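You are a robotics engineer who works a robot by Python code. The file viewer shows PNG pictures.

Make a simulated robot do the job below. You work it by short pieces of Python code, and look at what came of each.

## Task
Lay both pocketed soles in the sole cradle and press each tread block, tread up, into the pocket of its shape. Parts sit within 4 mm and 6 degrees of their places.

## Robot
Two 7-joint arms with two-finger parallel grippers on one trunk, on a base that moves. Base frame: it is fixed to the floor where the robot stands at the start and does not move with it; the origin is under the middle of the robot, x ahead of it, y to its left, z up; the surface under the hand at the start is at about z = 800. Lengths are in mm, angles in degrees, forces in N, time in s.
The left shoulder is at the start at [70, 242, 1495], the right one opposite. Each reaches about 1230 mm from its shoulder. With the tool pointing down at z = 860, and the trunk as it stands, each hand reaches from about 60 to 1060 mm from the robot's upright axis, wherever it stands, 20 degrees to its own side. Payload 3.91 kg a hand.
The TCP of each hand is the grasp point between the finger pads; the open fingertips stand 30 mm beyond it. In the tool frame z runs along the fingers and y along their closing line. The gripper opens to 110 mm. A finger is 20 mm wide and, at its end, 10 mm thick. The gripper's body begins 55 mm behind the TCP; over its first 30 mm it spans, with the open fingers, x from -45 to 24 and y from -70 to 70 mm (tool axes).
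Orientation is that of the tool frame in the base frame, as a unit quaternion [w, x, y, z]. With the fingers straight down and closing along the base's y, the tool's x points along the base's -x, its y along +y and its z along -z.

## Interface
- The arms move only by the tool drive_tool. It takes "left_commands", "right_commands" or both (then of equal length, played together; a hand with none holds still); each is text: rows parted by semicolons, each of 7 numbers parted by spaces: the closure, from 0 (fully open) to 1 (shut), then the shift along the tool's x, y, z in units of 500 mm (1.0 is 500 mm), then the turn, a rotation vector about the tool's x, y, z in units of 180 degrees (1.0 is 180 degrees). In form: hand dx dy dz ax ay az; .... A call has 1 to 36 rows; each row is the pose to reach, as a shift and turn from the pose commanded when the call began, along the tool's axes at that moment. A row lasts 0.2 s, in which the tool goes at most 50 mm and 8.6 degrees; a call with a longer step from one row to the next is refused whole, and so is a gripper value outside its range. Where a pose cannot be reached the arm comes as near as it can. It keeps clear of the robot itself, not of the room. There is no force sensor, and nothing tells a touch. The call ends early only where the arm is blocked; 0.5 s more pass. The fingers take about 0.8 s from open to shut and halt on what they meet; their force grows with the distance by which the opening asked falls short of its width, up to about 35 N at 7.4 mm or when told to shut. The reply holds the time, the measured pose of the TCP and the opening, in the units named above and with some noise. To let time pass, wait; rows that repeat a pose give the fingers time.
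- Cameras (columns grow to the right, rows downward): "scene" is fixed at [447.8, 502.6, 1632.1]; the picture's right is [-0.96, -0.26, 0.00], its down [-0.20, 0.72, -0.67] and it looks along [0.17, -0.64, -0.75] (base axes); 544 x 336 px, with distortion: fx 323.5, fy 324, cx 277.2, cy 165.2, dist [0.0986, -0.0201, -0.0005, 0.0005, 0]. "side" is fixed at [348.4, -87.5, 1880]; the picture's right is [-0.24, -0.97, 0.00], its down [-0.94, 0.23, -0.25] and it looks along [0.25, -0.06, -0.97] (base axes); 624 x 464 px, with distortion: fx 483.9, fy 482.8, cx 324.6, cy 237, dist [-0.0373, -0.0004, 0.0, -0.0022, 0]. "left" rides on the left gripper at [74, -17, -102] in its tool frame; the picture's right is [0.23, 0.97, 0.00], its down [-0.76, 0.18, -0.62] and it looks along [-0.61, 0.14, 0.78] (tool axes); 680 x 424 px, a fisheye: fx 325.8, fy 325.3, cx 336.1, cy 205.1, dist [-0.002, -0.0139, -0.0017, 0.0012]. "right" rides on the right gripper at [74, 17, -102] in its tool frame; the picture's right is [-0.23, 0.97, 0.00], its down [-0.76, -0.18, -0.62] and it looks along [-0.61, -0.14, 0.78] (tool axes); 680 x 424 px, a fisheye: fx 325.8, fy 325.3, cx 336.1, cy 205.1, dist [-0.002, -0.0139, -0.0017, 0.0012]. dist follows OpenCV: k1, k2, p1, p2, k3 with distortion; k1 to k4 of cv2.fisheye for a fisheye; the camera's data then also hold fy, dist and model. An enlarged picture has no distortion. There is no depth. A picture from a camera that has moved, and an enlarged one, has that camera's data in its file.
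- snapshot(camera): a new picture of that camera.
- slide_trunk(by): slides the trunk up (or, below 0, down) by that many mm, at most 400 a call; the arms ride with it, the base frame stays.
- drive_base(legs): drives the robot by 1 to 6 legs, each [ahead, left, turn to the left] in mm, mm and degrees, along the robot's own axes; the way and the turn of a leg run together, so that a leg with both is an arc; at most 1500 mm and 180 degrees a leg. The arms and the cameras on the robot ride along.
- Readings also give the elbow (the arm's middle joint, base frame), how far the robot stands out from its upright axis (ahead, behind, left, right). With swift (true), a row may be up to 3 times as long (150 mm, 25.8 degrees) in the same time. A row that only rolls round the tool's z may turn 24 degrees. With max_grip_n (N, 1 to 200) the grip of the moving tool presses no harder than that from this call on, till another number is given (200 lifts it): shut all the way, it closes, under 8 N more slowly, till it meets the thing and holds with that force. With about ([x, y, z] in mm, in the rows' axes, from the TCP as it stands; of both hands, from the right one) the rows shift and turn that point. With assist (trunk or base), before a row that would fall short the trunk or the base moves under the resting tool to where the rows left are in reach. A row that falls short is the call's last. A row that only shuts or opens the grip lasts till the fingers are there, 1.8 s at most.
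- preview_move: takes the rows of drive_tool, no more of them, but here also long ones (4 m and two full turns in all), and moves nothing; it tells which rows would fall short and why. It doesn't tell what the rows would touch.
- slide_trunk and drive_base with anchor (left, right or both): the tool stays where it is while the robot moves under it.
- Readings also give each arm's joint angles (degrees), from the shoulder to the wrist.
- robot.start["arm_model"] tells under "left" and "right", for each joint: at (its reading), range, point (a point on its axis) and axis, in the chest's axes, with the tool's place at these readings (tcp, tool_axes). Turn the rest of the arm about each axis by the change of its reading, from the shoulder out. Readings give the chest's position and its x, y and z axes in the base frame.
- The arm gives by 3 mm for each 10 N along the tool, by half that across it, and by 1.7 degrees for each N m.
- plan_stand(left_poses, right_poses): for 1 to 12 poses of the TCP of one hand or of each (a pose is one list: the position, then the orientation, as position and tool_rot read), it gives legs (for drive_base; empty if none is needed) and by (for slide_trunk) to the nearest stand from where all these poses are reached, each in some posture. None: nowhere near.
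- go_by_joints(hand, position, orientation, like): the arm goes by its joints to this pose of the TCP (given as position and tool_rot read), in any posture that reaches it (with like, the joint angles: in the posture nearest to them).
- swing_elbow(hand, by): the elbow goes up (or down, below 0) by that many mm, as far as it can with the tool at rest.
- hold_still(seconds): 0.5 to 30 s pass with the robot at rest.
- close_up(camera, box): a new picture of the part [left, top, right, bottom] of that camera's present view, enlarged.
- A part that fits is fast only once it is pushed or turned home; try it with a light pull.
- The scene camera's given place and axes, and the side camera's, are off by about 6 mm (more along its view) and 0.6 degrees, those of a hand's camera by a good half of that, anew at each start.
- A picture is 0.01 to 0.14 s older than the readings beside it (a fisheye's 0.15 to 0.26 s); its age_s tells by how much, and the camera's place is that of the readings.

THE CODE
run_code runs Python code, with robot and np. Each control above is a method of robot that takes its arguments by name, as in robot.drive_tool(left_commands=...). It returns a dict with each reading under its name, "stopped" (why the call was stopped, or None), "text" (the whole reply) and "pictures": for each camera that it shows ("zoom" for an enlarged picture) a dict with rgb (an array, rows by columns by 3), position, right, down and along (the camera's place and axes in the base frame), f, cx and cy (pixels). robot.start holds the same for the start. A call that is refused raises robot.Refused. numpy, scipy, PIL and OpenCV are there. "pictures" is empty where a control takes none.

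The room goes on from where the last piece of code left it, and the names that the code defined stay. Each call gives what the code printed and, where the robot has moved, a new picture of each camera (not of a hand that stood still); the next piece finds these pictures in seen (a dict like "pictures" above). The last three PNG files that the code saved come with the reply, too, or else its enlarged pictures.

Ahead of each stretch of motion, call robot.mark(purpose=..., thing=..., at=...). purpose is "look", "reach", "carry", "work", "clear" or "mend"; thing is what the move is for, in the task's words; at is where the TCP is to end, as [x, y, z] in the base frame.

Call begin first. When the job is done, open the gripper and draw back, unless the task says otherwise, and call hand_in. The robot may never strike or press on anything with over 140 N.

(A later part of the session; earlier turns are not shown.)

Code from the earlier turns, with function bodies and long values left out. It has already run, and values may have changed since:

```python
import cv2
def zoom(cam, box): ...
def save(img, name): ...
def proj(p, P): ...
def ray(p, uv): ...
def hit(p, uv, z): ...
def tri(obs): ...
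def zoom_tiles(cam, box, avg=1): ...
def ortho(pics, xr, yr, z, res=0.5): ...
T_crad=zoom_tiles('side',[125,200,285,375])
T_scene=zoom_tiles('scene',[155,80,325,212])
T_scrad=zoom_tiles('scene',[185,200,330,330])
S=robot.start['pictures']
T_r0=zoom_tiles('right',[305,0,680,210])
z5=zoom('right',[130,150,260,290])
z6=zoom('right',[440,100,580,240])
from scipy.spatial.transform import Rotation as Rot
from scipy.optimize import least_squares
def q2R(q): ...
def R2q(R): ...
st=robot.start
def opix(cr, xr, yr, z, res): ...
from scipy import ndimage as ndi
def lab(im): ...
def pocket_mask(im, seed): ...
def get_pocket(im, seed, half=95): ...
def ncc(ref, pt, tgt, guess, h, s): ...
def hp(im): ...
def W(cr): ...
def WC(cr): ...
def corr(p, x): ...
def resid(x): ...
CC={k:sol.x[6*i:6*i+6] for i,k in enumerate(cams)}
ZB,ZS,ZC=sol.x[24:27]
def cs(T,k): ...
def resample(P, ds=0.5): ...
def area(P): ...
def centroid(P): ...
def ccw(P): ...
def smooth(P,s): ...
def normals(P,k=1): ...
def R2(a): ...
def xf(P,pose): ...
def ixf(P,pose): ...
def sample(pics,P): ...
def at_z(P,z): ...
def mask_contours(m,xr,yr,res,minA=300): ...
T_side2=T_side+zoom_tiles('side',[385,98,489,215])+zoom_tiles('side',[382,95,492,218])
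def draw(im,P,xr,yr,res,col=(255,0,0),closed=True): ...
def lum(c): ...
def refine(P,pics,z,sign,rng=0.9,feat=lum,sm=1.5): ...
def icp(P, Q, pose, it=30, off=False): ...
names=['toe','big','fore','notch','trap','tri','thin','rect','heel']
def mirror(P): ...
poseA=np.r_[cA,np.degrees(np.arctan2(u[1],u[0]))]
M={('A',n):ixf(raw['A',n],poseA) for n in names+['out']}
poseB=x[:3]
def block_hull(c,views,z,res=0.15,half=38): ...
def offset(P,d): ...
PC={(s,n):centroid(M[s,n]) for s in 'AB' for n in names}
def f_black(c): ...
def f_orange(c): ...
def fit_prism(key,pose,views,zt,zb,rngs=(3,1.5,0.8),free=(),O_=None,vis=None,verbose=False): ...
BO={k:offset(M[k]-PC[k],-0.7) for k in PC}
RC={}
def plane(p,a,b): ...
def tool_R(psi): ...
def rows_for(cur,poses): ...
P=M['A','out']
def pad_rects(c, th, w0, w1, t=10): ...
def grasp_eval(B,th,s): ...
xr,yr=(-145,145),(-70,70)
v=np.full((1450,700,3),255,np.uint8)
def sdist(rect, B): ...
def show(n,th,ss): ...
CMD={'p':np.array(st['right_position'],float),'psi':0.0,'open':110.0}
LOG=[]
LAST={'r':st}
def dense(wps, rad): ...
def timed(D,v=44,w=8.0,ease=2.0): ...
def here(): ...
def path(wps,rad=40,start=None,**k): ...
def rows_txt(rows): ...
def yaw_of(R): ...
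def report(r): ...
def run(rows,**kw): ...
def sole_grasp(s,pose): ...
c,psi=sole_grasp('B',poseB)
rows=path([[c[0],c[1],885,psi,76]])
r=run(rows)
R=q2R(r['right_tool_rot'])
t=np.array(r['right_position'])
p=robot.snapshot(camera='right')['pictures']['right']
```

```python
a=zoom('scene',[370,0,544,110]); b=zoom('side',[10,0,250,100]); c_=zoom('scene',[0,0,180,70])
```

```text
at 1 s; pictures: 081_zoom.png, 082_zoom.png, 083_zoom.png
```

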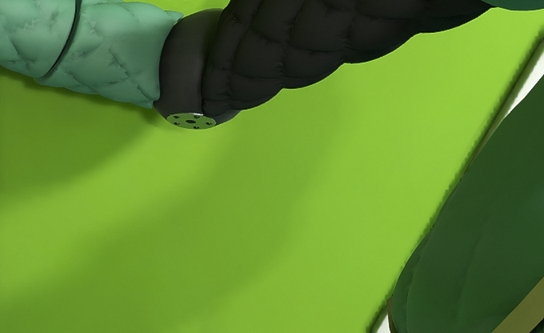

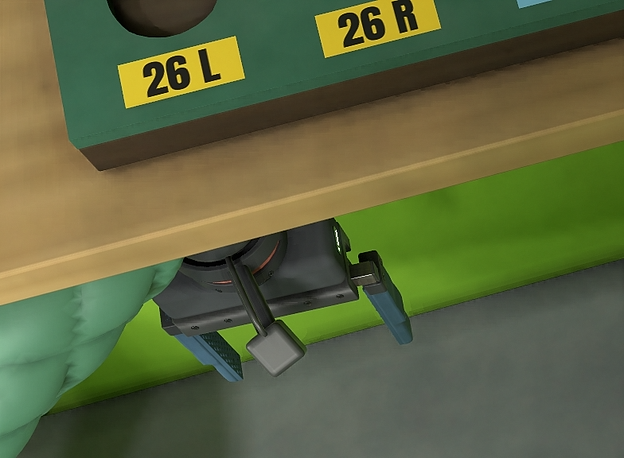

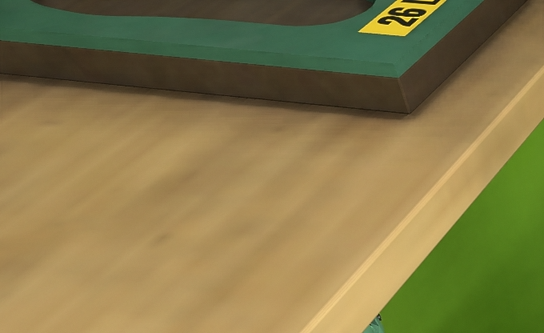

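```python
robot.mark(purpose='mend',thing='pocketed sole (room for the elbow beside the wall)',at=[708,-340,925])
r=robot.drive_base(legs=[[0,50,0]]); print(r['stopped'],r['right_elbow'],r['robot x, y, heading'])
if not r['stopped']:
    r=robot.slide_trunk(by=-150); print(r['stopped'],r['right_elbow'])
    if not r['stopped']:
        r=robot.drive_base(legs=[[0,150,0]])
print(r['text'])
```

```text
None [225.2, -575.6, 1146.0] [0.8, 52.6, 0.1]
None [221.7, -578.5, 994.3]
t: 7.8
left_position: [832.4, 219.1, 968.5]
left_tool_rot: [-0.001, 0.0, 1.0, 0.001]
left_opening: 110.1
left_joint angles: [62.7, 35.2, -69.6, 91.6, 67.7, -93.9, 51.5]
left_elbow: [484.0, 590.4, 1144.0]
right_position: [708.0, -473.8, 926.2]
right_tool_rot: [-0.003, 0.004, 1.0, 0.002]
right_opening: 96.0
right_joint angles: [18.4, 46.0, -9.6, 99.6, 49.7, -107.7, 14.6]
right_elbow: [224.2, -564.5, 994.0]
trunk travel left (down, up): [-789.0, 151.0]
robot x, y, heading: [-1.0, 65.1, -0.1]
stands out: [892.0, 270.0, 620.0, 722.0]
chest position: [12.8, 60.6, 1344.4]
chest axes: [[1.0, -0.0002, -0.009], [0.0002, 1.0, 0.0014], [0.009, -0.0014, 1.0]]
stopped in leg 1: the robot was blocked; the commanded pose is now the measured one
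at 8 s; pictures: scene, right, left, side
```

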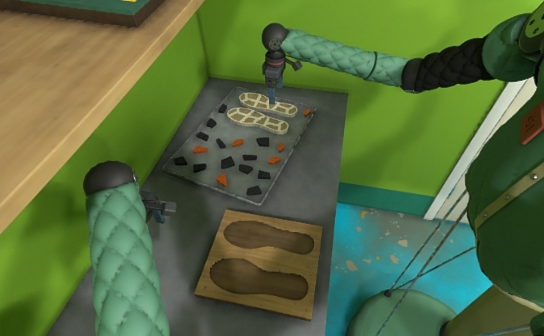

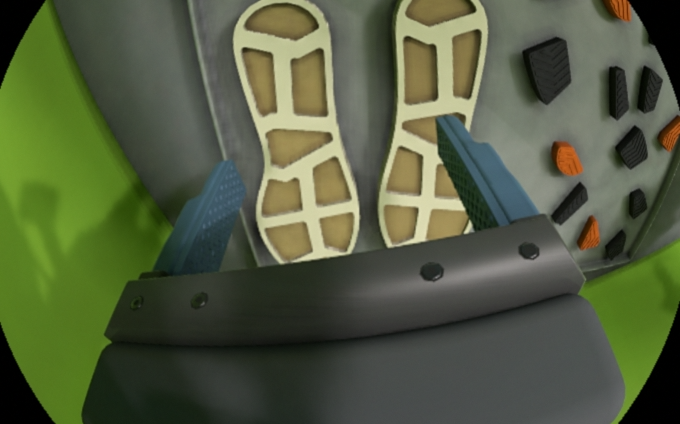

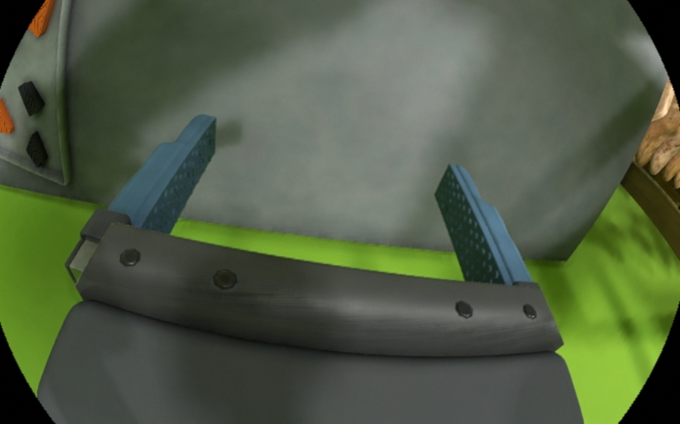

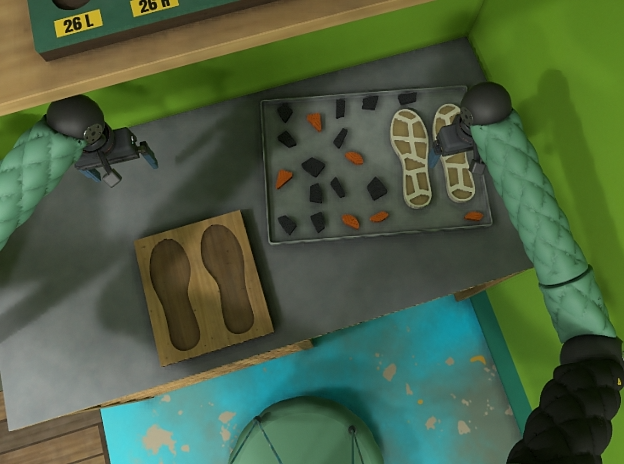

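```python
LAST['r']=r
R=q2R(r['right_tool_rot']); t=np.array(r['right_position']); p=seen['right']
print(R.T@(p['position']-t), R.T@p['right'],R.T@p['along'])
print(np.degrees(Rot.from_matrix(R@tool_R(0).T).as_rotvec()))
def sole_edges(s,parts=None):
    Ps=[];Ns=[]
    for n in (parts or names+['out']):
        Q=M[s,n]; N=normals(Q,2)*(1 if n=='out' else -1)   # pointing off the bright top face
        Ps.append(Q[::3]); Ns.append(N[::3])
    return np.vstack(Ps),np.vstack(Ns)
def edge_obs(pics,X,Nw,rng,feat=lum,step=0.05,sig=3):
    # X 3d points, Nw 3d search directions; finds falling edge of feat
    ts=np.arange(-rng-0.5,rng+0.51,step)
    v=feat(sample(pics,X[:,None]+ts[None,:,None]*Nw[:,None])); ok=~np.isnan(v).any(1); v=np.nan_to_num(v)
    g=-ndi.gaussian_filter1d(v,sig,axis=1,order=1); g[:,np.abs(ts)>rng]=0
    j=g.argmax(1); gm=g.max(1); d=ts[j]; ok&=(np.abs(d)<rng-0.07)&(gm>0)
    w=np.clip(gm/(np.percentile(gm[ok],60) if ok.any() else 1),0,1)*ok
    return d,w
def fit_flat(P,N,pose,pics,z,rngs=(4,2,1,0.6),feat=lum,freez=False,vis=None):
    x=np.r_[pose,z].astype(float); c=pics[0]['position']
    for rng in rngs:
        X=at_z(xf(P,x[:3]),x[3]); Nw=at_z(N@R2(x[2]).T,0)
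        d,w=edge_obs(pics,X,Nw,rng,feat)
        if vis is not None: w=w*vis(c,X)
        dd=X[:,:2]-x[:2]; k=((c[:2]-X[:,:2])*Nw[:,:2]).sum(1)/(c[2]-x[3])
        J=np.c_[Nw[:,:2],np.radians(1)*(dd[:,0]*Nw[:,1]-dd[:,1]*Nw[:,0]),-k][:,:4 if freez else 3]; dx=np.zeros(J.shape[1])
        for it in range(15):
            e=d-J@dx; w2=w/np.sqrt(1+(e/max(0.12,rng*0.2))**2)**(1 if it<5 else 2)
            dx=np.linalg.lstsq(J*w2[:,None],d*w2,rcond=None)[0]
        x[:len(dx)]+=dx
    e=d-J@dx; good=(np.abs(e)<0.25)&(w>0.2)
    return x,int(good.sum()),len(good),(X[good]+Nw[good]*d[good,None],Nw[good],good)
Tn=cs(zoom_tiles('side',[385,98,445,215]),'side')
P_,N_=sole_edges('A'); print('A from side',fit_flat(P_,N_,poseA,Tn,ZS)[:3],poseA)
T_r1=zoom_tiles('right',[215,0,500,275]); r1=r
for s,ps in (('A',poseA),('B',poseB)):
    P_,N_=sole_edges(s); print(s,fit_flat(P_,N_,ps,T_r1,ZS,freez=True)[:3],ps)
    print(s,'first view',fit_flat(P_,N_,ps+[0,0,0],T_r0,ZS,freez=True)[:3])
```

```text
[  72.56981968   18.63590476 -103.09201873] [-0.22421389  0.974523    0.0017258 ] [-0.60534475 -0.14062266  0.78341962]
[ 0.2291809   0.34377135 -0.45836181]
A from side (array([ 770.69954003, -411.0916647 ,   -8.4579672 ,  817.02010979]), 1165, 1180) [ 770.71700969 -411.09905108   -8.45551027]
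A (array([ 773.2811444 , -409.71478127,   -8.52028901,  819.90887386]), 829, 1180) [ 770.71700969 -411.09905108   -8.45551027]
A first view (array([ 773.05271848, -410.71625018,   -8.59513193,  819.90026061]), 1009, 1180)
B (array([ 762.44714098, -512.50260271,   -9.83262109,  819.80700988]), 998, 1180) [ 760.03761147 -513.91337657   -9.66310876]
B first view (array([ 762.07932758, -513.49307679,   -9.85320986,  819.51200052]), 1106, 1180)
at 8 s; pictures: 102_zoom.png, 103_zoom.png, 104_zoom.png
```

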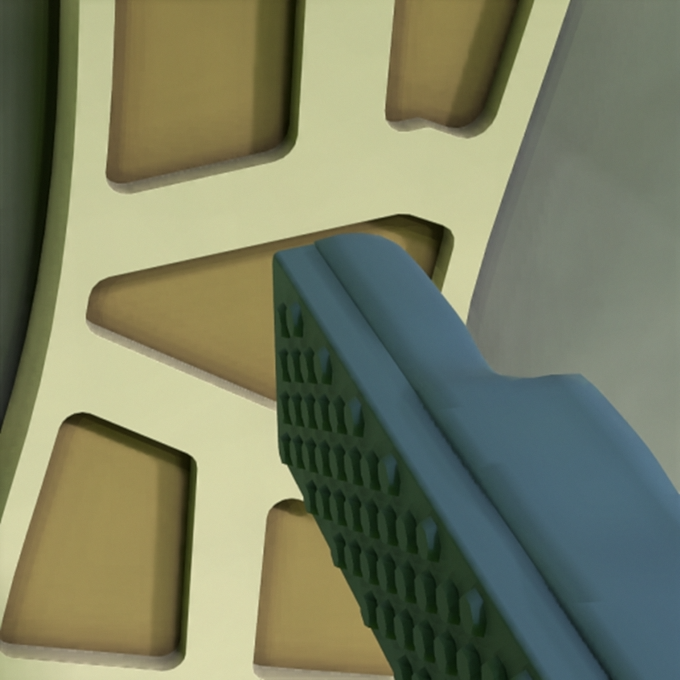

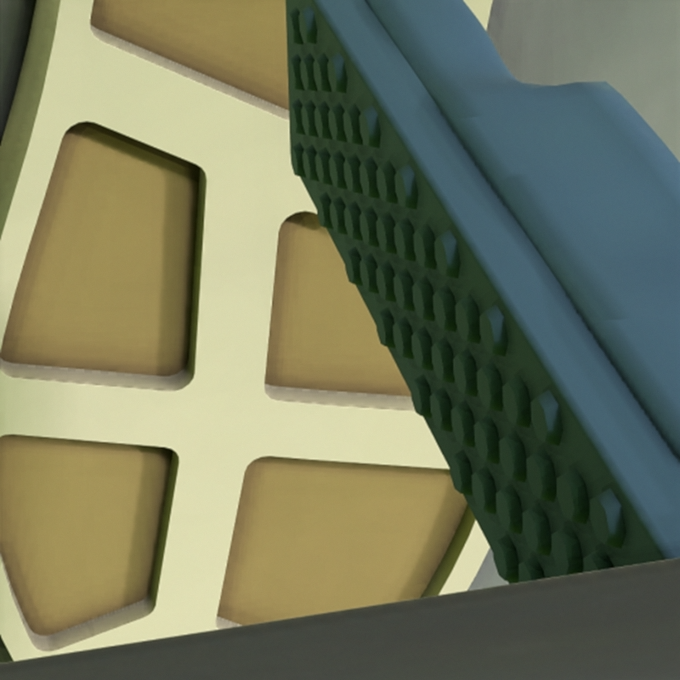

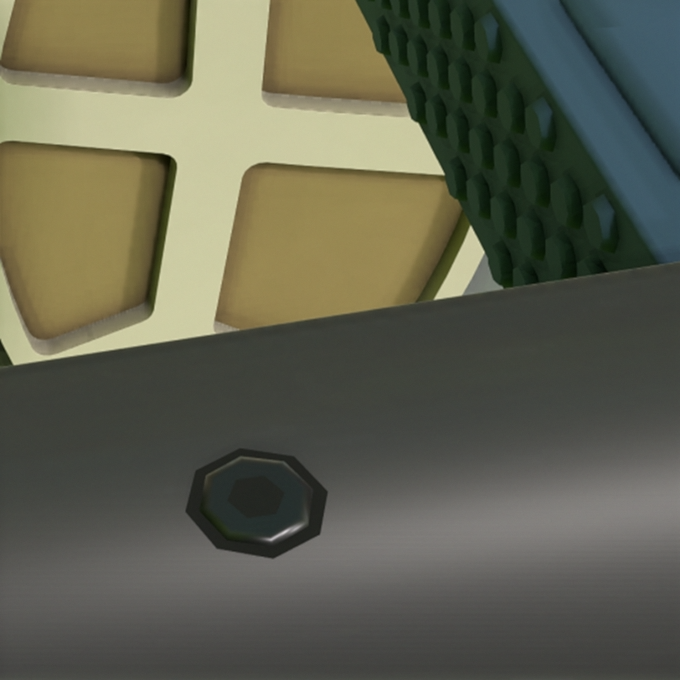

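```python
def camR(p):
    A=np.stack([p['right'],p['down'],p['along']],1); U,_,Vt=np.linalg.svd(A); return U@Vt
MOUNT=[]
def add_mount(r,p):
    R=q2R(r['right_tool_rot']); t=np.array(r['right_position']); MOUNT.append((R.T@(p['position']-t),R.T@camR(p)))
def mount(): return np.mean([m[0] for m in MOUNT],0),Rot.from_matrix([m[1] for m in MOUNT]).mean().as_matrix()
add_mount(st,S['right']); add_mount(r1,T_r1[0])
MOUNT.append((np.array([72.84656923,18.0815701,-103.40490401]),MOUNT[-1][1]))
def tool_of(p):
    mp,mR=mount(); R=camR(p)@mR.T; return p['position']-R@mp,R
HC=np.zeros(6)
def hcorr(p,x=None):
    x=HC if x is None else x; t,R=tool_of(p); q=dict(p)
    Rr=R@Rot.from_rotvec(np.radians(x[3:6])).as_matrix()@R.T
    q['position']=p['position']+R@x[:3]
    for k in ['right','down','along']: q[k]=Rr@p[k]
    return q
def hs(T): return [hcorr(p) for p in T]
OBS=[]   # dict(cam, pic(given), obj, P, N, dirs in camera axes)
OBJ={'A0':np.r_[poseA],'B0':np.r_[poseB]}; OBJZ={'A0':'zs','B0':'zs'}; ZZ={'zs':ZS,'zc':ZC}
def add_obs(cam,T,obj,P,N,guess=None,feat=lum,vis=None,rngs=(4,2,1,0.6)):
    Tc=hs(T) if cam=='right' else cs(T,cam)
    x,ng,n,(X,Nw,good)=fit_flat(P,N,OBJ[obj] if guess is None else guess,Tc,ZZ[OBJZ[obj]],freez=(cam=='right'),feat=feat,vis=vis,rngs=rngs)
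    p=Tc[0]; d=(X-p['position'])@camR(p); d/=np.linalg.norm(d,axis=1,keepdims=True)
    k=max(1,len(d)//250)
    OBS.append(dict(cam=cam,pic={k_:v for k_,v in T[0].items() if k_!='rgb'},obj=obj,P=P[good][::k],N=N[good][::k],d=d[::k]))
    print(cam,obj,x.round(2),ng,'/',n); return x
for s in 'AB':
    P_,N_=sole_edges(s)
    add_obs('side',T_side2,s+'0',P_,N_); add_obs('scene',T_scene,s+'0',P_,N_); add_obs('right',T_r0,s+'0',P_,N_); add_obs('right',T_r1,s+'0',P_,N_)
fa=zoom('right',[195,145,265,215]); fb=zoom('right',[415,100,485,170])
v=np.hstack([fa['rgb'],fb['rgb']]); save((v/255)**0.7*255,'a.png'); print(fa['f'],fb['f'],v.shape)
```

```text
side A0 [ 770.73 -411.12   -8.46  817.02] 1086 / 1180
scene A0 [ 770.72 -411.33   -8.43  817.02] 967 / 1180
right A0 [ 773.05 -410.72   -8.6   819.9 ] 1009 / 1180
right A0 [ 773.28 -409.71   -8.52  819.91] 829 / 1180
side B0 [ 760.02 -513.92   -9.67  817.02] 1152 / 1180
scene B0 [ 760.03 -514.12   -9.61  817.02] 993 / 1180
right B0 [ 762.08 -513.49   -9.85  819.51] 1106 / 1180
right B0 [ 762.45 -512.5    -9.83  819.81] 998 / 1180
2536.7 2536.7 (680, 1360, 3)
at 8 s; pictures: a.png
```

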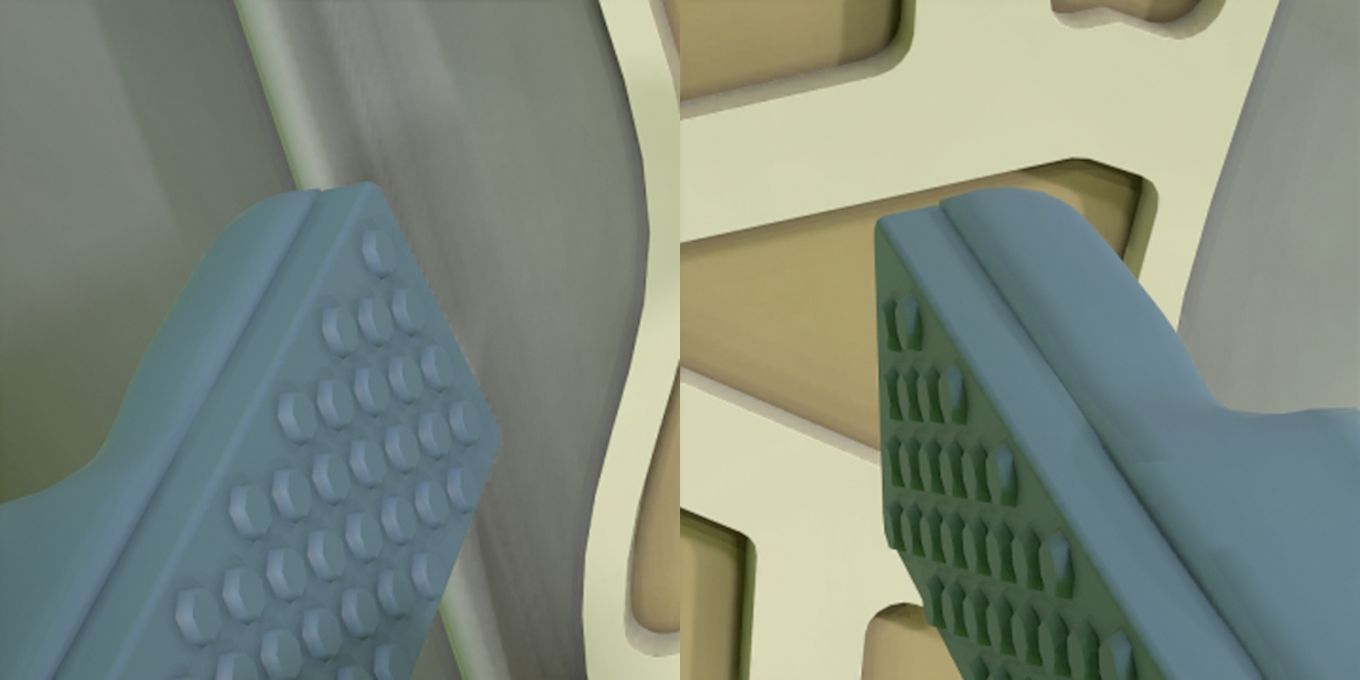

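```python
FING=[]
def add_f(z,sy,w,uv):
    for sx,u in zip([10,-10],uv): FING.append((sx,sy,w,ray(z,u)@camR(z)))
add_f(z5,-1,110,[(499,84),(572,217)]); add_f(z6,1,110,[(45,184),(46,319)]); add_f(fa,-1,96,[(374,179),(503,436)]); add_f(fb,1,96,[(194,215),(203,535)])
SCALE=[1.0]
def calib(verbose=True):
    global HC
    on=sorted({o['obj'] for o in OBS}); zn=sorted({OBJZ[o] for o in on}); mp,mR=mount()
    pre=[]
    for o in OBS:
        p=o['pic']; pre.append((p['position'],camR(p),tool_of(p)[1] if o['cam']=='right' else None))
    nh=len(OBS)
    def res(x,split=False):
        hc=x[:6]; C={'side':x[6:12],'scene':x[12:18]}; sc=1+x[18]/100; dl=x[19]; zz=dict(zip(zn,x[20:20+len(zn)])); ob=dict(zip(on,x[20+len(zn):].reshape(-1,3)))
        Rh=Rot.from_rotvec(np.radians(hc[3:])).as_matrix(); out=[]
        for o,(c,Rc,Rt) in zip(OBS,pre):
            if o['cam']=='right': c=c+Rt@hc[:3]; Rc=Rt@Rh@Rt.T@Rc
            else: c=c+C[o['cam']][:3]; Rc=Rot.from_rotvec(np.radians(C[o['cam']][3:])).as_matrix()@Rc
            d=o['d']@Rc.T; X=c[:2]+d[:,:2]*((zz[OBJZ[o['obj']]]-c[2])/d[:,2:])
            e=((ixf(X,ob[o['obj']])-o['P']*sc)*o['N']).sum(1)
            out.append(e/0.1*np.sqrt(12/len(e)))
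        f=[]
        for sx,sy,w,d in FING:
            f+=list(np.cross(np.array([sx,sy*(w/2+dl),30])-mp-hc[:3],Rh@mR@d)/0.3)
        out.append(np.array(f))
        out.append(np.r_[hc[:3]/3,hc[3:]/0.35,C['side'][:3]/6,C['side'][3:]/.5,C['scene'][:3]/6,C['scene'][3:]/.5,x[18]/0.5,(dl-.5)/.3])
        return out if split else np.concatenate(out)
    x0=np.r_[HC,CC['side'],CC['scene'],(SCALE[0]-1)*100,0.5,[ZZ[z] for z in zn],np.concatenate([OBJ[o] for o in on])]
    s_=least_squares(res,x0); x=s_.x; sd=np.sqrt(np.diag(np.linalg.inv(s_.jac.T@s_.jac)))
    HC=x[:6]; CC['side']=x[6:12]; CC['scene']=x[12:18]; SCALE[0]=1+x[18]/100
    for z,v in zip(zn,x[20:]): ZZ[z]=v
    for o,v in zip(on,x[20+len(zn):].reshape(-1,3)): OBJ[o]=v
    if verbose:
        np.set_printoptions(suppress=True,linewidth=160)
        print('HC',HC.round(2),'+-',sd[:6].round(2),'mount',(mp+HC[:3]).round(2)); print('side',CC['side'].round(2),'scene',CC['scene'].round(2),'scale',x[18].round(3),sd[18].round(3),'dl',x[19].round(2))
        print({z:round(ZZ[z],2) for z in zn},sd[20:20+len(zn)].round(2),{o:OBJ[o].round(2).tolist() for o in on})
        rr=res(x,True); print('rms',[round(float(np.sqrt((e**2).sum()/12)*0.1),2) for e in rr[:-2]],'fing',round(float(np.sqrt(np.mean(rr[-2]**2))*0.3),2))
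calib()
```

```text
HC [ 0.79 -1.12  1.57 -0.27 -0.11  0.  ] +- [0.4  0.19 0.68 0.01 0.03 0.08] mount [  73.26   16.99 -101.62]
side [ 1.53  0.46  6.22  0.09 -0.22 -0.36] scene [-0.33 11.44  6.45  0.02 -0.06 -0.7 ] scale 0.247 0.071 dl 0.38
{'zs': np.float64(818.0)} [0.71] {'A0': [773.35, -409.7, -8.6], 'B0': [762.17, -512.72, -9.84]}
rms [0.06, 0.12, 0.11, 0.16, 0.06, 0.12, 0.13, 0.13] fing 0.27
at 8 s; pictures: none, as the robot has not moved
```

```python
def apply_scale():
    s=SCALE[0]
    for k in M: M[k]=M[k]*s
    for k in PC: PC[k]=PC[k]*s; BO[k]=BO[k]*s
    for o in OBS: o['P']=o['P']*s
    SCALE[0]=1.0
apply_scale()
t,R=tool_of(T_r1[0]); CMD={'p':t.copy(),'psi':yaw_of(R),'open':96.0,'R':R.copy()}
def rows_txt(rows): return rows_for((CMD['p'],CMD['R']),[(float(np.clip(1-r[4]/110,0,1)),r[:3],tool_R(r[3])) for r in rows])
def swivel(r):
    ch=np.array(r['chest position']); Sh=ch+np.array([56,-240,0]); Wr=np.array(r['right_position'])+[0,0,190]; E=np.array(r['right_elbow'])
    d=(Wr-Sh)/np.linalg.norm(Wr-Sh); o=np.cross(d,[0,0,1]); o/=np.linalg.norm(o); dn=np.cross(d,o); e=E-Sh
    return np.degrees(np.arctan2(e@o,e@dn))
ACT={}
def run(rows,**kw):
    rows=np.asarray(rows,float)
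    r=robot.drive_tool(right_commands=rows_txt(rows),**kw)
    p=robot.snapshot(camera='right')['pictures']['right']; add_mount(r,p); t,R=tool_of(p)
    CMD.update(p=rows[-1,:3].copy(),psi=rows[-1,3],open=rows[-1,4],R=tool_R(rows[-1,3])); LAST['r']=r; LAST['pic']=p
    e=np.degrees(Rot.from_matrix(R@CMD['R'].T).as_rotvec())
    ACT.update(p=t,R=R,psi=CMD['psi']+e[2],e=t-CMD['p'],er=e,open=r['right_opening'])
    LOG.append((dict(CMD),dict(ACT),{k:v for k,v in r.items() if k!='pictures'}))
    print('t',r['t'],'tcp',t.round(2),'err',ACT['e'].round(2),'rot',e.round(2),'open',r['right_opening'],'elbow',r['right_elbow'],'swivel %.0f'%swivel(r),'joints',r['right_joint angles'])
    if r['stopped']:
        print('STOPPED',r['stopped']); CMD.update(p=t.copy(),R=R.copy(),psi=ACT['psi']); raise RuntimeError('stopped')
    return r
print(swivel(r1))
c,psi=sole_grasp('B',OBJ['B0']); print(c,psi)
robot.mark(purpose='reach',thing='pocketed sole',at=[c[0],c[1],838.5])
r=run(path([[c[0],c[1],872,psi,76]],v=25))
```

```text
49.866893791817304
[ 726.55112429 -504.51776357] -3.9364629980497448
t 10.3 tcp [ 724.57 -505.04  874.7 ] err [-1.98 -0.52  2.7 ] rot [-0.15 -0.06 -0.2 ] open 76.1 elbow [225.0, -577.2, 1012.1] swivel 56 joints [19.2, 48.4, -14.7, 92.9, 50.6, -99.3, 16.0]
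at 10 s; pictures: scene, right, side
```

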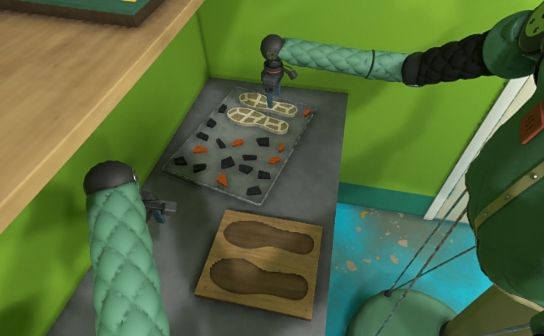

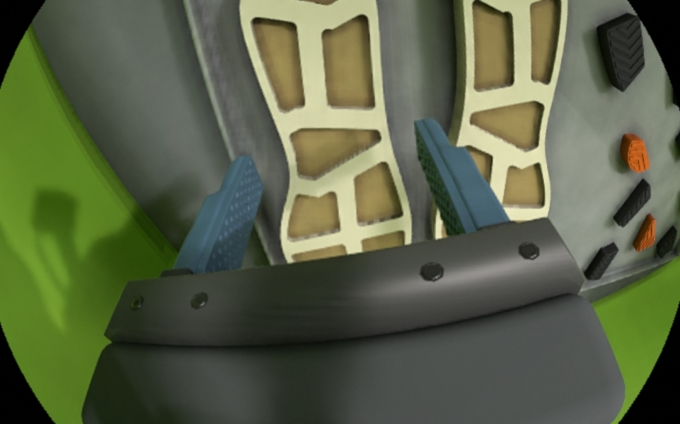

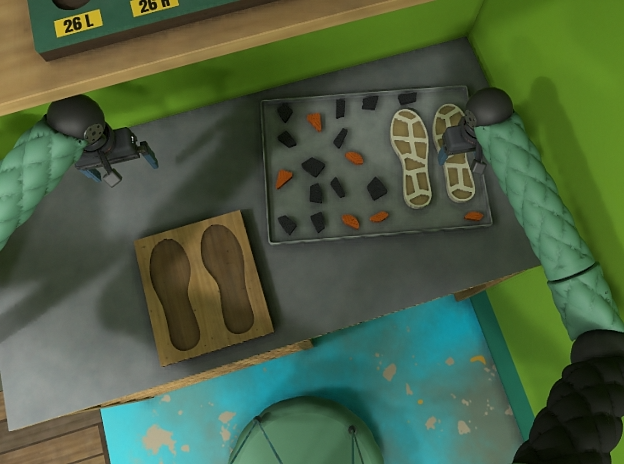

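```python
AM=st['arm_model']['right']
def fk(q,r=None):
    r=r or LAST['r']; T=np.eye(4); pts=[];axs=[]
    for i in range(7):
        a=np.array(AM['axis'][i]); a=a/np.linalg.norm(a); p=np.array(AM['point'][i])
        pts.append(T[:3,:3]@p+T[:3,3]); axs.append(T[:3,:3]@a)
        Ri=Rot.from_rotvec(a*np.radians(q[i]-AM['at'][i])).as_matrix(); Ti=np.eye(4); Ti[:3,:3]=Ri; Ti[:3,3]=p-Ri@p; T=T@Ti
    tcp=T[:3,:3]@np.array(AM['tcp'])+T[:3,3]; Rt=T[:3,:3]@np.array(AM['tool_axes']).T
    Cx=np.array(r['chest axes']).T; c=np.array(r['chest position'])
    pts=np.array(pts)@Cx.T+c; axs=np.array(axs)@Cx.T; tcp=Cx@tcp+c
    J=np.vstack([np.cross(axs,tcp-pts).T,axs.T])
    return tcp,Cx@Rt,pts[3],J
def nullv(q,r=None):
    n=np.linalg.svd(fk(q,r)[3]*np.array([1e-3]*3+[1]*3)[:,None])[2][-1]; return n*np.sign(n[1])
q0=np.array(r1['right_joint angles']); q1=np.array(r['right_joint angles'])
print(fk(q0)[0],fk(q0)[2],fk(q1)[0],fk(q1)[2])
n=nullv((q0+q1)/2); print(n.round(2),(q1-q0)@n)
qa=np.array(st['right_joint angles']); n=nullv((qa+q0)/2); print(n.round(2),(q0-qa)@n)
mid=np.mean(AM['range'],1); half=np.diff(AM['range'],axis=1)[:,0]/2
def step_null(q,a):
    for _ in range(10): q=q+nullv(q)*a/10
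    return q
for a in (-30,-20,-10,0,10,20,30,40,60):
    q=step_null(q1,a); print(a,q.round(0),fk(q)[2].round(),np.sum(((q-mid)/half)**2).round(3),np.sum(((q-mid)/half)**4).round(3),np.sum((q-mid)**2).round())
def hand_vis(w):
    # visibility past the fingers and the gripper body, in the tool frame
    def vis(c,X):
        t,R=tool_of(LAST['pic']); a=R.T@(c-t); B=(X-t)@R; ok=np.ones(len(X),bool); D=B-a
        boxes=[([-11,w/2-1.2,-60],[11,w/2+11,31]),([-11,-w/2-11,-60],[11,-w/2+1.2,31]),([-11,w/2,-60],[11,w/2+17,7]),([-11,-w/2-17,-60],[11,-w/2,7]),([-45,-75,-100],[25,75,-54])]
        for lo,hi in boxes:
            with np.errstate(divide='ignore',invalid='ignore'):
                t0=(np.array(lo)-a)/D; t1=(np.array(hi)-a)/D
            tn=np.minimum(t0,t1).max(1); tf=np.maximum(t0,t1).min(1); ok&=~((tn<tf)&(tn<1))
        return ok
    return vis
T_r2=zoom_tiles('right',[235,0,570,265])
for s in 'BA':
    P_,N_=sole_edges(s); add_obs('right',T_r2,s+'0',P_,N_,vis=hand_vis(76))
calib()
```

```text
[ 698.34773245 -472.18336853  934.94681503] [ 223.30200813 -563.65429533  995.88612611] [ 715.86377381 -502.84640176  883.12403122] [ 222.88457773 -577.09782073 1011.10359247]
[ 0.14  0.45 -0.55 -0.    0.48  0.38  0.32] 8.04364356404951
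[ 0.09  0.47 -0.49 -0.    0.51  0.38  0.36] 5.878414440601354
-30 [  17.   35.    1.   93.   35. -109.    5.] [ 232. -489.  932.] 1.22 0.845 15593.0
-20 [  17.   40.   -4.   93.   41. -106.    9.] [ 227. -521.  955.] 1.155 0.753 15167.0
-10 [  18.   44.   -9.   93.   46. -103.   13.] [ 224. -551.  982.] 1.095 0.663 14815.0
0 [ 19.  48. -15.  93.  51. -99.  16.] [ 223. -577. 1011.] 1.041 0.578 14550.0
10 [ 21.  53. -21.  93.  55. -96.  19.] [ 224. -600. 1041.] 0.994 0.501 14389.0
20 [ 24.  56. -27.  93.  59. -92.  21.] [ 226. -620. 1072.] 0.958 0.435 14352.0
30 [ 27.  60. -34.  93.  63. -88.  23.] [ 230. -635. 1101.] 0.931 0.381 14459.0
40 [ 31.  63. -41.  93.  66. -85.  25.] [ 234. -648. 1128.] 0.917 0.338 14725.0
60 [ 41.  67. -56.  93.  72. -79.  28.] [ 242. -664. 1176.] 0.923 0.287 15779.0
right B0 [ 760.22 -514.52   -9.85  820.33] 682 / 1180
right A0 [ 771.09 -411.6    -8.47  821.62] 524 / 1180
HC [ 5.17  2.31 -8.32 -0.19  0.22  0.77] +- [0.35 0.14 0.61 0.01 0.02 0.04] mount [  77.77   19.58 -111.35]
side [ 6.13  7.34 14.15  0.01  0.   -1.17] scene [ 9.29 12.93 12.16 -0.07 -0.01 -1.51] scale -0.557 0.055 dl 3.67
{'zs': np.float64(829.21)} [0.66] {'A0': [767.39, -408.98, -9.43], 'B0': [754.87, -511.55, -10.53]}
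rms [0.09, 0.13, 0.29, 0.22, 0.09, 0.14, 0.21, 0.74, 0.71, 0.51] fing 0.79
at 10 s; pictures: 127_zoom.png, 128_zoom.png, 129_zoom.png
```

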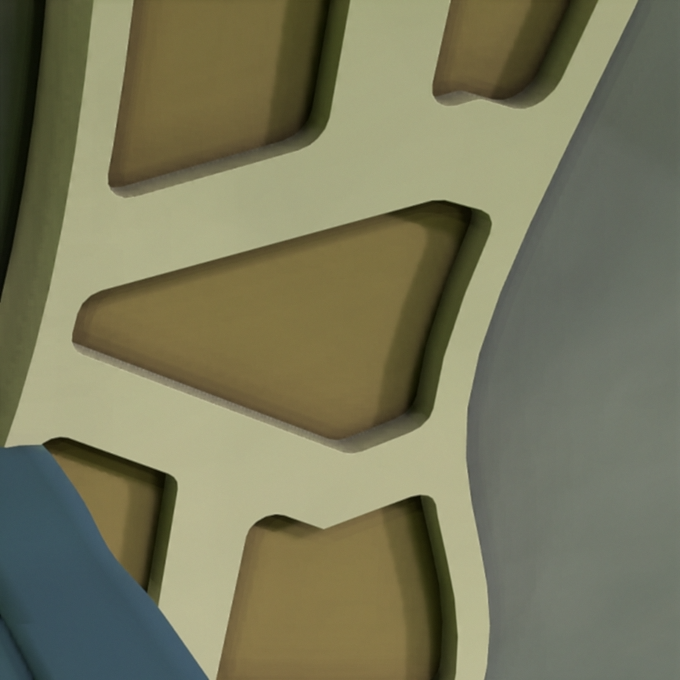

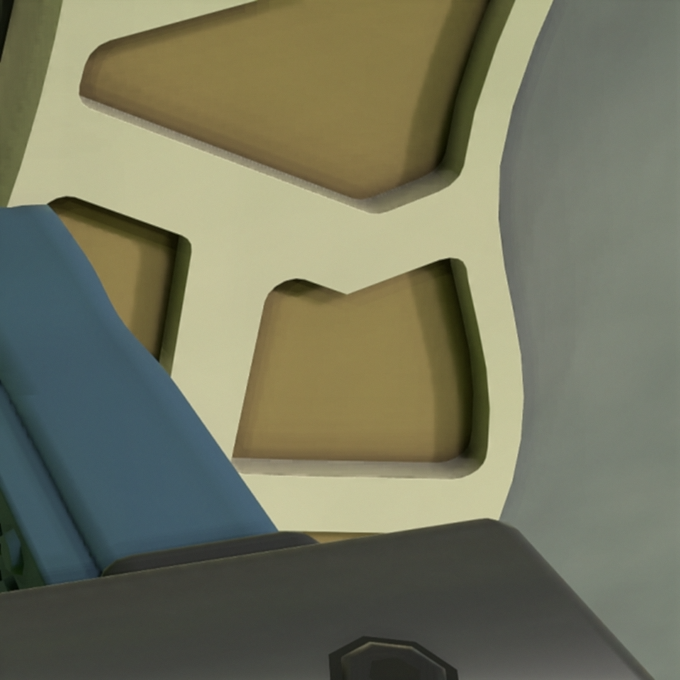

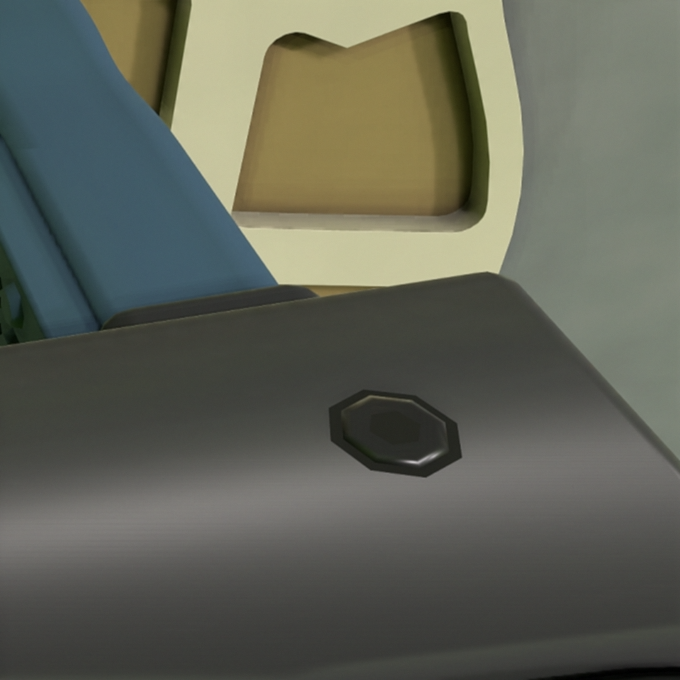

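```python
print(r['text']); print(MOUNT[-1][0], LAST['pic']['position'], T_r2[0]['position'])
def vkey(p): return tuple(np.round(p['position'],1))
VERR={}
def calib(verbose=True,sv=1.2,sr=0.12):
    global HC
    on=sorted({o['obj'] for o in OBS}); zn=sorted({OBJZ[o] for o in on}); mp,mR=mount()
    vn=[]; pre=[]
    for o in OBS:
        p=o['pic']; pre.append((p['position'],camR(p))+(tool_of(p) if o['cam']=='right' else (None,None)))
        if o['cam']=='right' and vkey(p) not in vn: vn.append(vkey(p))
    i0=20+len(zn); i1=i0+3*len(on)
    def res(x,split=False):
        hc=x[:6]; C={'side':x[6:12],'scene':x[12:18]}; sc=1+x[18]/100; dl=x[19]; zz=dict(zip(zn,x[20:i0])); ob=dict(zip(on,x[i0:i1].reshape(-1,3))); ve=dict(zip(vn,x[i1:].reshape(-1,6)))
        Rh=Rot.from_rotvec(np.radians(hc[3:])).as_matrix(); out=[]
        for o,(c,Rc,tt,Rt) in zip(OBS,pre):
            if o['cam']=='right':
                v=ve[vkey(o['pic'])]; Rv=Rot.from_rotvec(np.radians(v[3:])).as_matrix()
                c=tt+v[:3]+Rv@(c-tt+Rt@hc[:3]); Rc=Rv@Rt@Rh@Rt.T@Rc
            else: c=c+C[o['cam']][:3]; Rc=Rot.from_rotvec(np.radians(C[o['cam']][3:])).as_matrix()@Rc
            d=o['d']@Rc.T; X=c[:2]+d[:,:2]*((zz[OBJZ[o['obj']]]-c[2])/d[:,2:])
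            e=((ixf(X,ob[o['obj']])-o['P']*sc)*o['N']).sum(1)
            out.append(e/0.1*np.sqrt(12/len(e)))
        f=[]
        for sx,sy,w,d in FING:
            f+=list(np.cross(np.array([sx,sy*(w/2+dl),30])-mp-hc[:3],Rh@mR@d)/0.3)
        out.append(np.array(f))
        out.append(np.r_[hc[:3]/3,hc[3:]/0.35,C['side'][:3]/6,C['side'][3:]/.5,C['scene'][:3]/6,C['scene'][3:]/.5,x[18]/0.5,(dl-.5)/.3,(x[i1:].reshape(-1,6)/([sv]*3+[sr]*3)).ravel()])
        return out if split else np.concatenate(out)
    x0=np.r_[HC,CC['side'],CC['scene'],(SCALE[0]-1)*100,0.5,[ZZ[z] for z in zn],np.concatenate([OBJ[o] for o in on]),np.concatenate([VERR.get(v,np.zeros(6)) for v in vn])]
    s_=least_squares(res,x0); x=s_.x; sd=np.sqrt(np.diag(np.linalg.inv(s_.jac.T@s_.jac)))
    HC=x[:6]; CC['side']=x[6:12]; CC['scene']=x[12:18]; SCALE[0]=1+x[18]/100
    for z,v in zip(zn,x[20:]): ZZ[z]=v
    for o,v in zip(on,x[i0:i1].reshape(-1,3)): OBJ[o]=v
    for o,v in zip(vn,x[i1:].reshape(-1,6)): VERR[o]=v
    if verbose:
        print('HC',HC.round(2),'+-',sd[:6].round(2),'mount',(mp+HC[:3]).round(2)); print('side',CC['side'].round(2),'scene',CC['scene'].round(2),'scale',x[18].round(3),sd[18].round(3),'dl',x[19].round(2))
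        print({z:round(float(ZZ[z]),2) for z in zn},sd[20:i0].round(2),{o:OBJ[o].round(2).tolist() for o in on})
        for v in vn: print('  view',np.array(v),VERR[v].round(2))
        rr=res(x,True); print('rms',[round(float(np.sqrt((e**2).sum()/12)*0.1),2) for e in rr[:-2]],'fing',round(float(np.sqrt(np.mean(rr[-2]**2))*0.3),2))
calib()
```

```text
t: 10.3
left_position: [832.5, 218.8, 968.5]
left_tool_rot: [-0.001, 0.0, 1.0, 0.001]
left_opening: 110.1
left_joint angles: [62.7, 35.2, -69.6, 91.6, 67.7, -93.9, 51.5]
left_elbow: [484.0, 590.4, 1144.0]
right_position: [725.0, -502.7, 875.1]
right_tool_rot: [0.0, 0.036, 0.999, -0.002]
right_opening: 76.1
right_joint angles: [19.2, 48.4, -14.7, 92.9, 50.6, -99.3, 16.0]
right_elbow: [225.0, -577.2, 1012.1]
right joints allow a turn about the tool's z of: [180.0, -190.0]
trunk travel left (down, up): [-789.0, 151.0]
robot x, y, heading: [-1.0, 65.1, -0.1]
stands out: [892.0, 270.0, 619.0, 734.0]
chest position: [12.4, 61.0, 1344.4]
chest axes: [[1.0, -0.0002, -0.0092], [0.0002, 1.0, 0.0019], [0.0092, -0.0019, 1.0]]
[  72.96761086   14.77620136 -102.57042283] [ 653.3 -482.3  977.6] [ 653.3 -482.3  977.6]
HC [ 0.25  0.43  0.86  0.14  0.2  -0.22] +- [0.43 0.32 0.7  0.08 0.08 0.11] mount [  72.85   17.7  -102.17]
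side [-0.   -1.44 -0.68 -0.08 -0.26 -0.11] scene [-5.94  2.81  1.49 -0.04 -0.12 -0.41] scale -0.678 0.287 dl 0.51
{'zs': 820.28} [1.27] {'A0': [770.72, -410.56, -8.4], 'B0': [760.22, -512.98, -9.61]}
  view [ 633.1 -528.6 1201.2] [ 0.21  0.66  0.65 -0.03 -0.02  0.03]
  view [ 636.2 -455.  1029.8] [-0.85 -1.17  0.9   0.05  0.03 -0.05]
  view [ 653.3 -482.3  977.6] [ 0.88  0.46 -1.59  0.    0.02 -0.  ]
rms [0.04, 0.11, 0.06, 0.05, 0.05, 0.12, 0.05, 0.06, 0.06, 0.06] fing 0.14
at 10 s; pictures: none, as the robot has not moved
```

```python
MP_,MR_=mount()
def mount(): return MP_,MR_
SCALE[0]=0.997; apply_scale()
P_,N_=sole_edges('B'); x=fit_flat(P_,N_,OBJ['B0'],hs(T_r2),ZZ['zs'],freez=True,vis=hand_vis(76))[0]; print(x)
def rel(target,psi,opening):
    # target pose measured in the present view's frame -> commanded coordinates
    t,R=tool_of(LAST['pic'])
    return np.r_[CMD['p']+np.asarray(target)-t,CMD['psi']+((psi-yaw_of(R)+180)%360-180),opening]
c,psi=sole_grasp('B',x[:3]); w=rel([c[0],c[1],x[3]-9.0+30],psi,76); print(w,here())
rows=path([w],v=22); wc=w.copy(); wc[4]=0
robot.mark(purpose='reach',thing='pocketed sole',at=w[:3].tolist())
r=run(np.vstack([rows,wc]),max_grip_n=28)
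print(r['right_position'])
```

```text
[ 759.76457552 -513.56530879   -9.60719501  821.27923762]
[ 726.09080148 -504.97716312  839.57446232   -3.50357469   76.        ] [ 726.55112429 -504.51776357  872.           -3.936463     76.        ]
t 12.5 tcp [ 724.08 -505.94  840.78] err [-2.01 -0.96  1.2 ] rot [-0.01  0.16 -0.12] open 56.9 elbow [221.8, -571.1, 1002.4] swivel 56 joints [18.4, 47.5, -15.6, 90.6, 49.7, -96.7, 14.5]
[725.0, -505.6, 840.0]
at 13 s; pictures: scene, right, side
```

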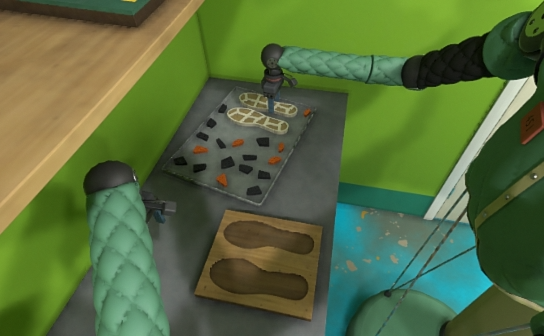

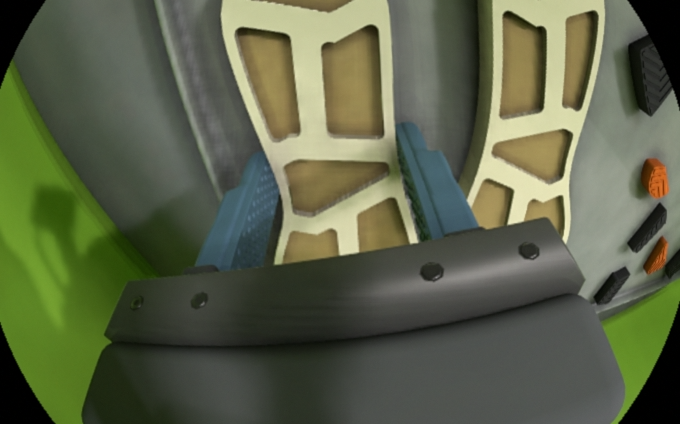

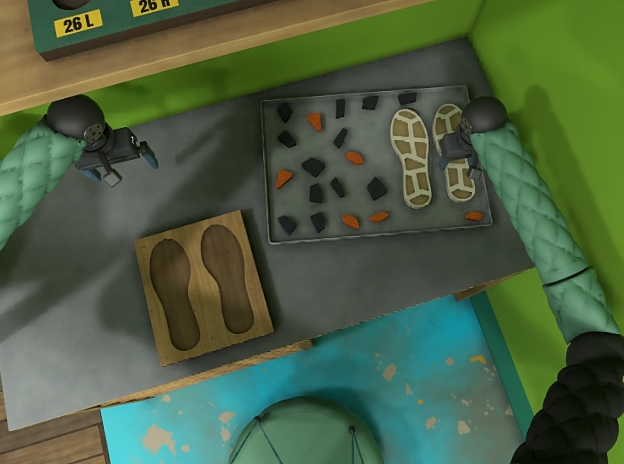

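```python
def in_tool(x,pic=None):
    t,R=tool_of(pic or LAST['pic']); ps=yaw_of(R)
    return np.r_[ixf(x[:2],[t[0],t[1],ps]),(x[2]-ps+180)%360-180,x[3]-t[2]]
def tool_for(h,x):
    # tool pose (x,y,z,psi) that puts the held thing (in-hand pose h) at pose x
    ps=x[2]-h[2]; return np.r_[x[:2]-R2(ps)@h[:2],x[3]-h[3],ps]
P_,N_=sole_edges('A'); xa2=fit_flat(P_,N_,OBJ['A0'],hs(T_r2),ZZ['zs'],freez=True,vis=hand_vis(76))[0]
T_r3=zoom_tiles('right',[215,0,610,265])
xa=fit_flat(P_,N_,OBJ['A0'],hs(T_r3),ZZ['zs'],freez=True,vis=hand_vis(57))
print('A',xa[:3],'tool in A frame now',-in_tool(xa[0]),'before',-in_tool(xa2,T_r2[0]))
P_,N_=sole_edges('B'); xb=fit_flat(P_,N_,OBJ['B0'],hs(T_r3),ZZ['zs'],freez=True,vis=hand_vis(57)); print('B',xb[:3]); HB=in_tool(xb[0]); print(HB)
# recess poses with the present calibration
def rec_edges(s):
    Q=offset(M[s,'out'],1.0); return Q[::2],-normals(Q,2)[::2]
def loglum(c): return np.log(lum(c)+5)
for s in 'AB':
    P_,N_=rec_edges(s)
    for z in (820,824):
        print(s,z,[fit_flat(P_,N_,RC[s],cs(T,k),z,feat=loglum)[0].round(2) for T,k in ((T_crad,'side'),(T_scrad,'scene'))])
```

```text
A (array([ 771.23370965, -411.26796347,   -8.40418199,  818.21209672]), 538, 1180) tool in A frame now [-41.07714191 -97.46409653   4.77910786  22.56333586] before [-38.78258848 -97.39197481   4.22739395  53.42545073]
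B (array([ 760.61765827, -514.13248611,   -9.65159202,  818.30297969]), 499, 1180)
[ 36.98617517  -5.86583406  -6.0265179  -22.4724529 ]
A 820 [array([591.23,  72.14,   3.8 , 820.  ]), array([591.38,  69.25,   3.78, 820.  ])]
A 824 [array([590.75,  71.5 ,   3.8 , 824.  ]), array([590.81,  71.3 ,   3.8 , 824.  ])]
B 820 [array([584.42, 193.52,   2.62, 820.  ]), array([584.21, 190.84,   2.63, 820.  ])]
B 824 [array([583.99, 192.37,   2.56, 824.  ]), array([584.04, 192.2 ,   2.51, 824.  ])]
at 13 s; pictures: 150_zoom.png, 151_zoom.png, 152_zoom.png
```

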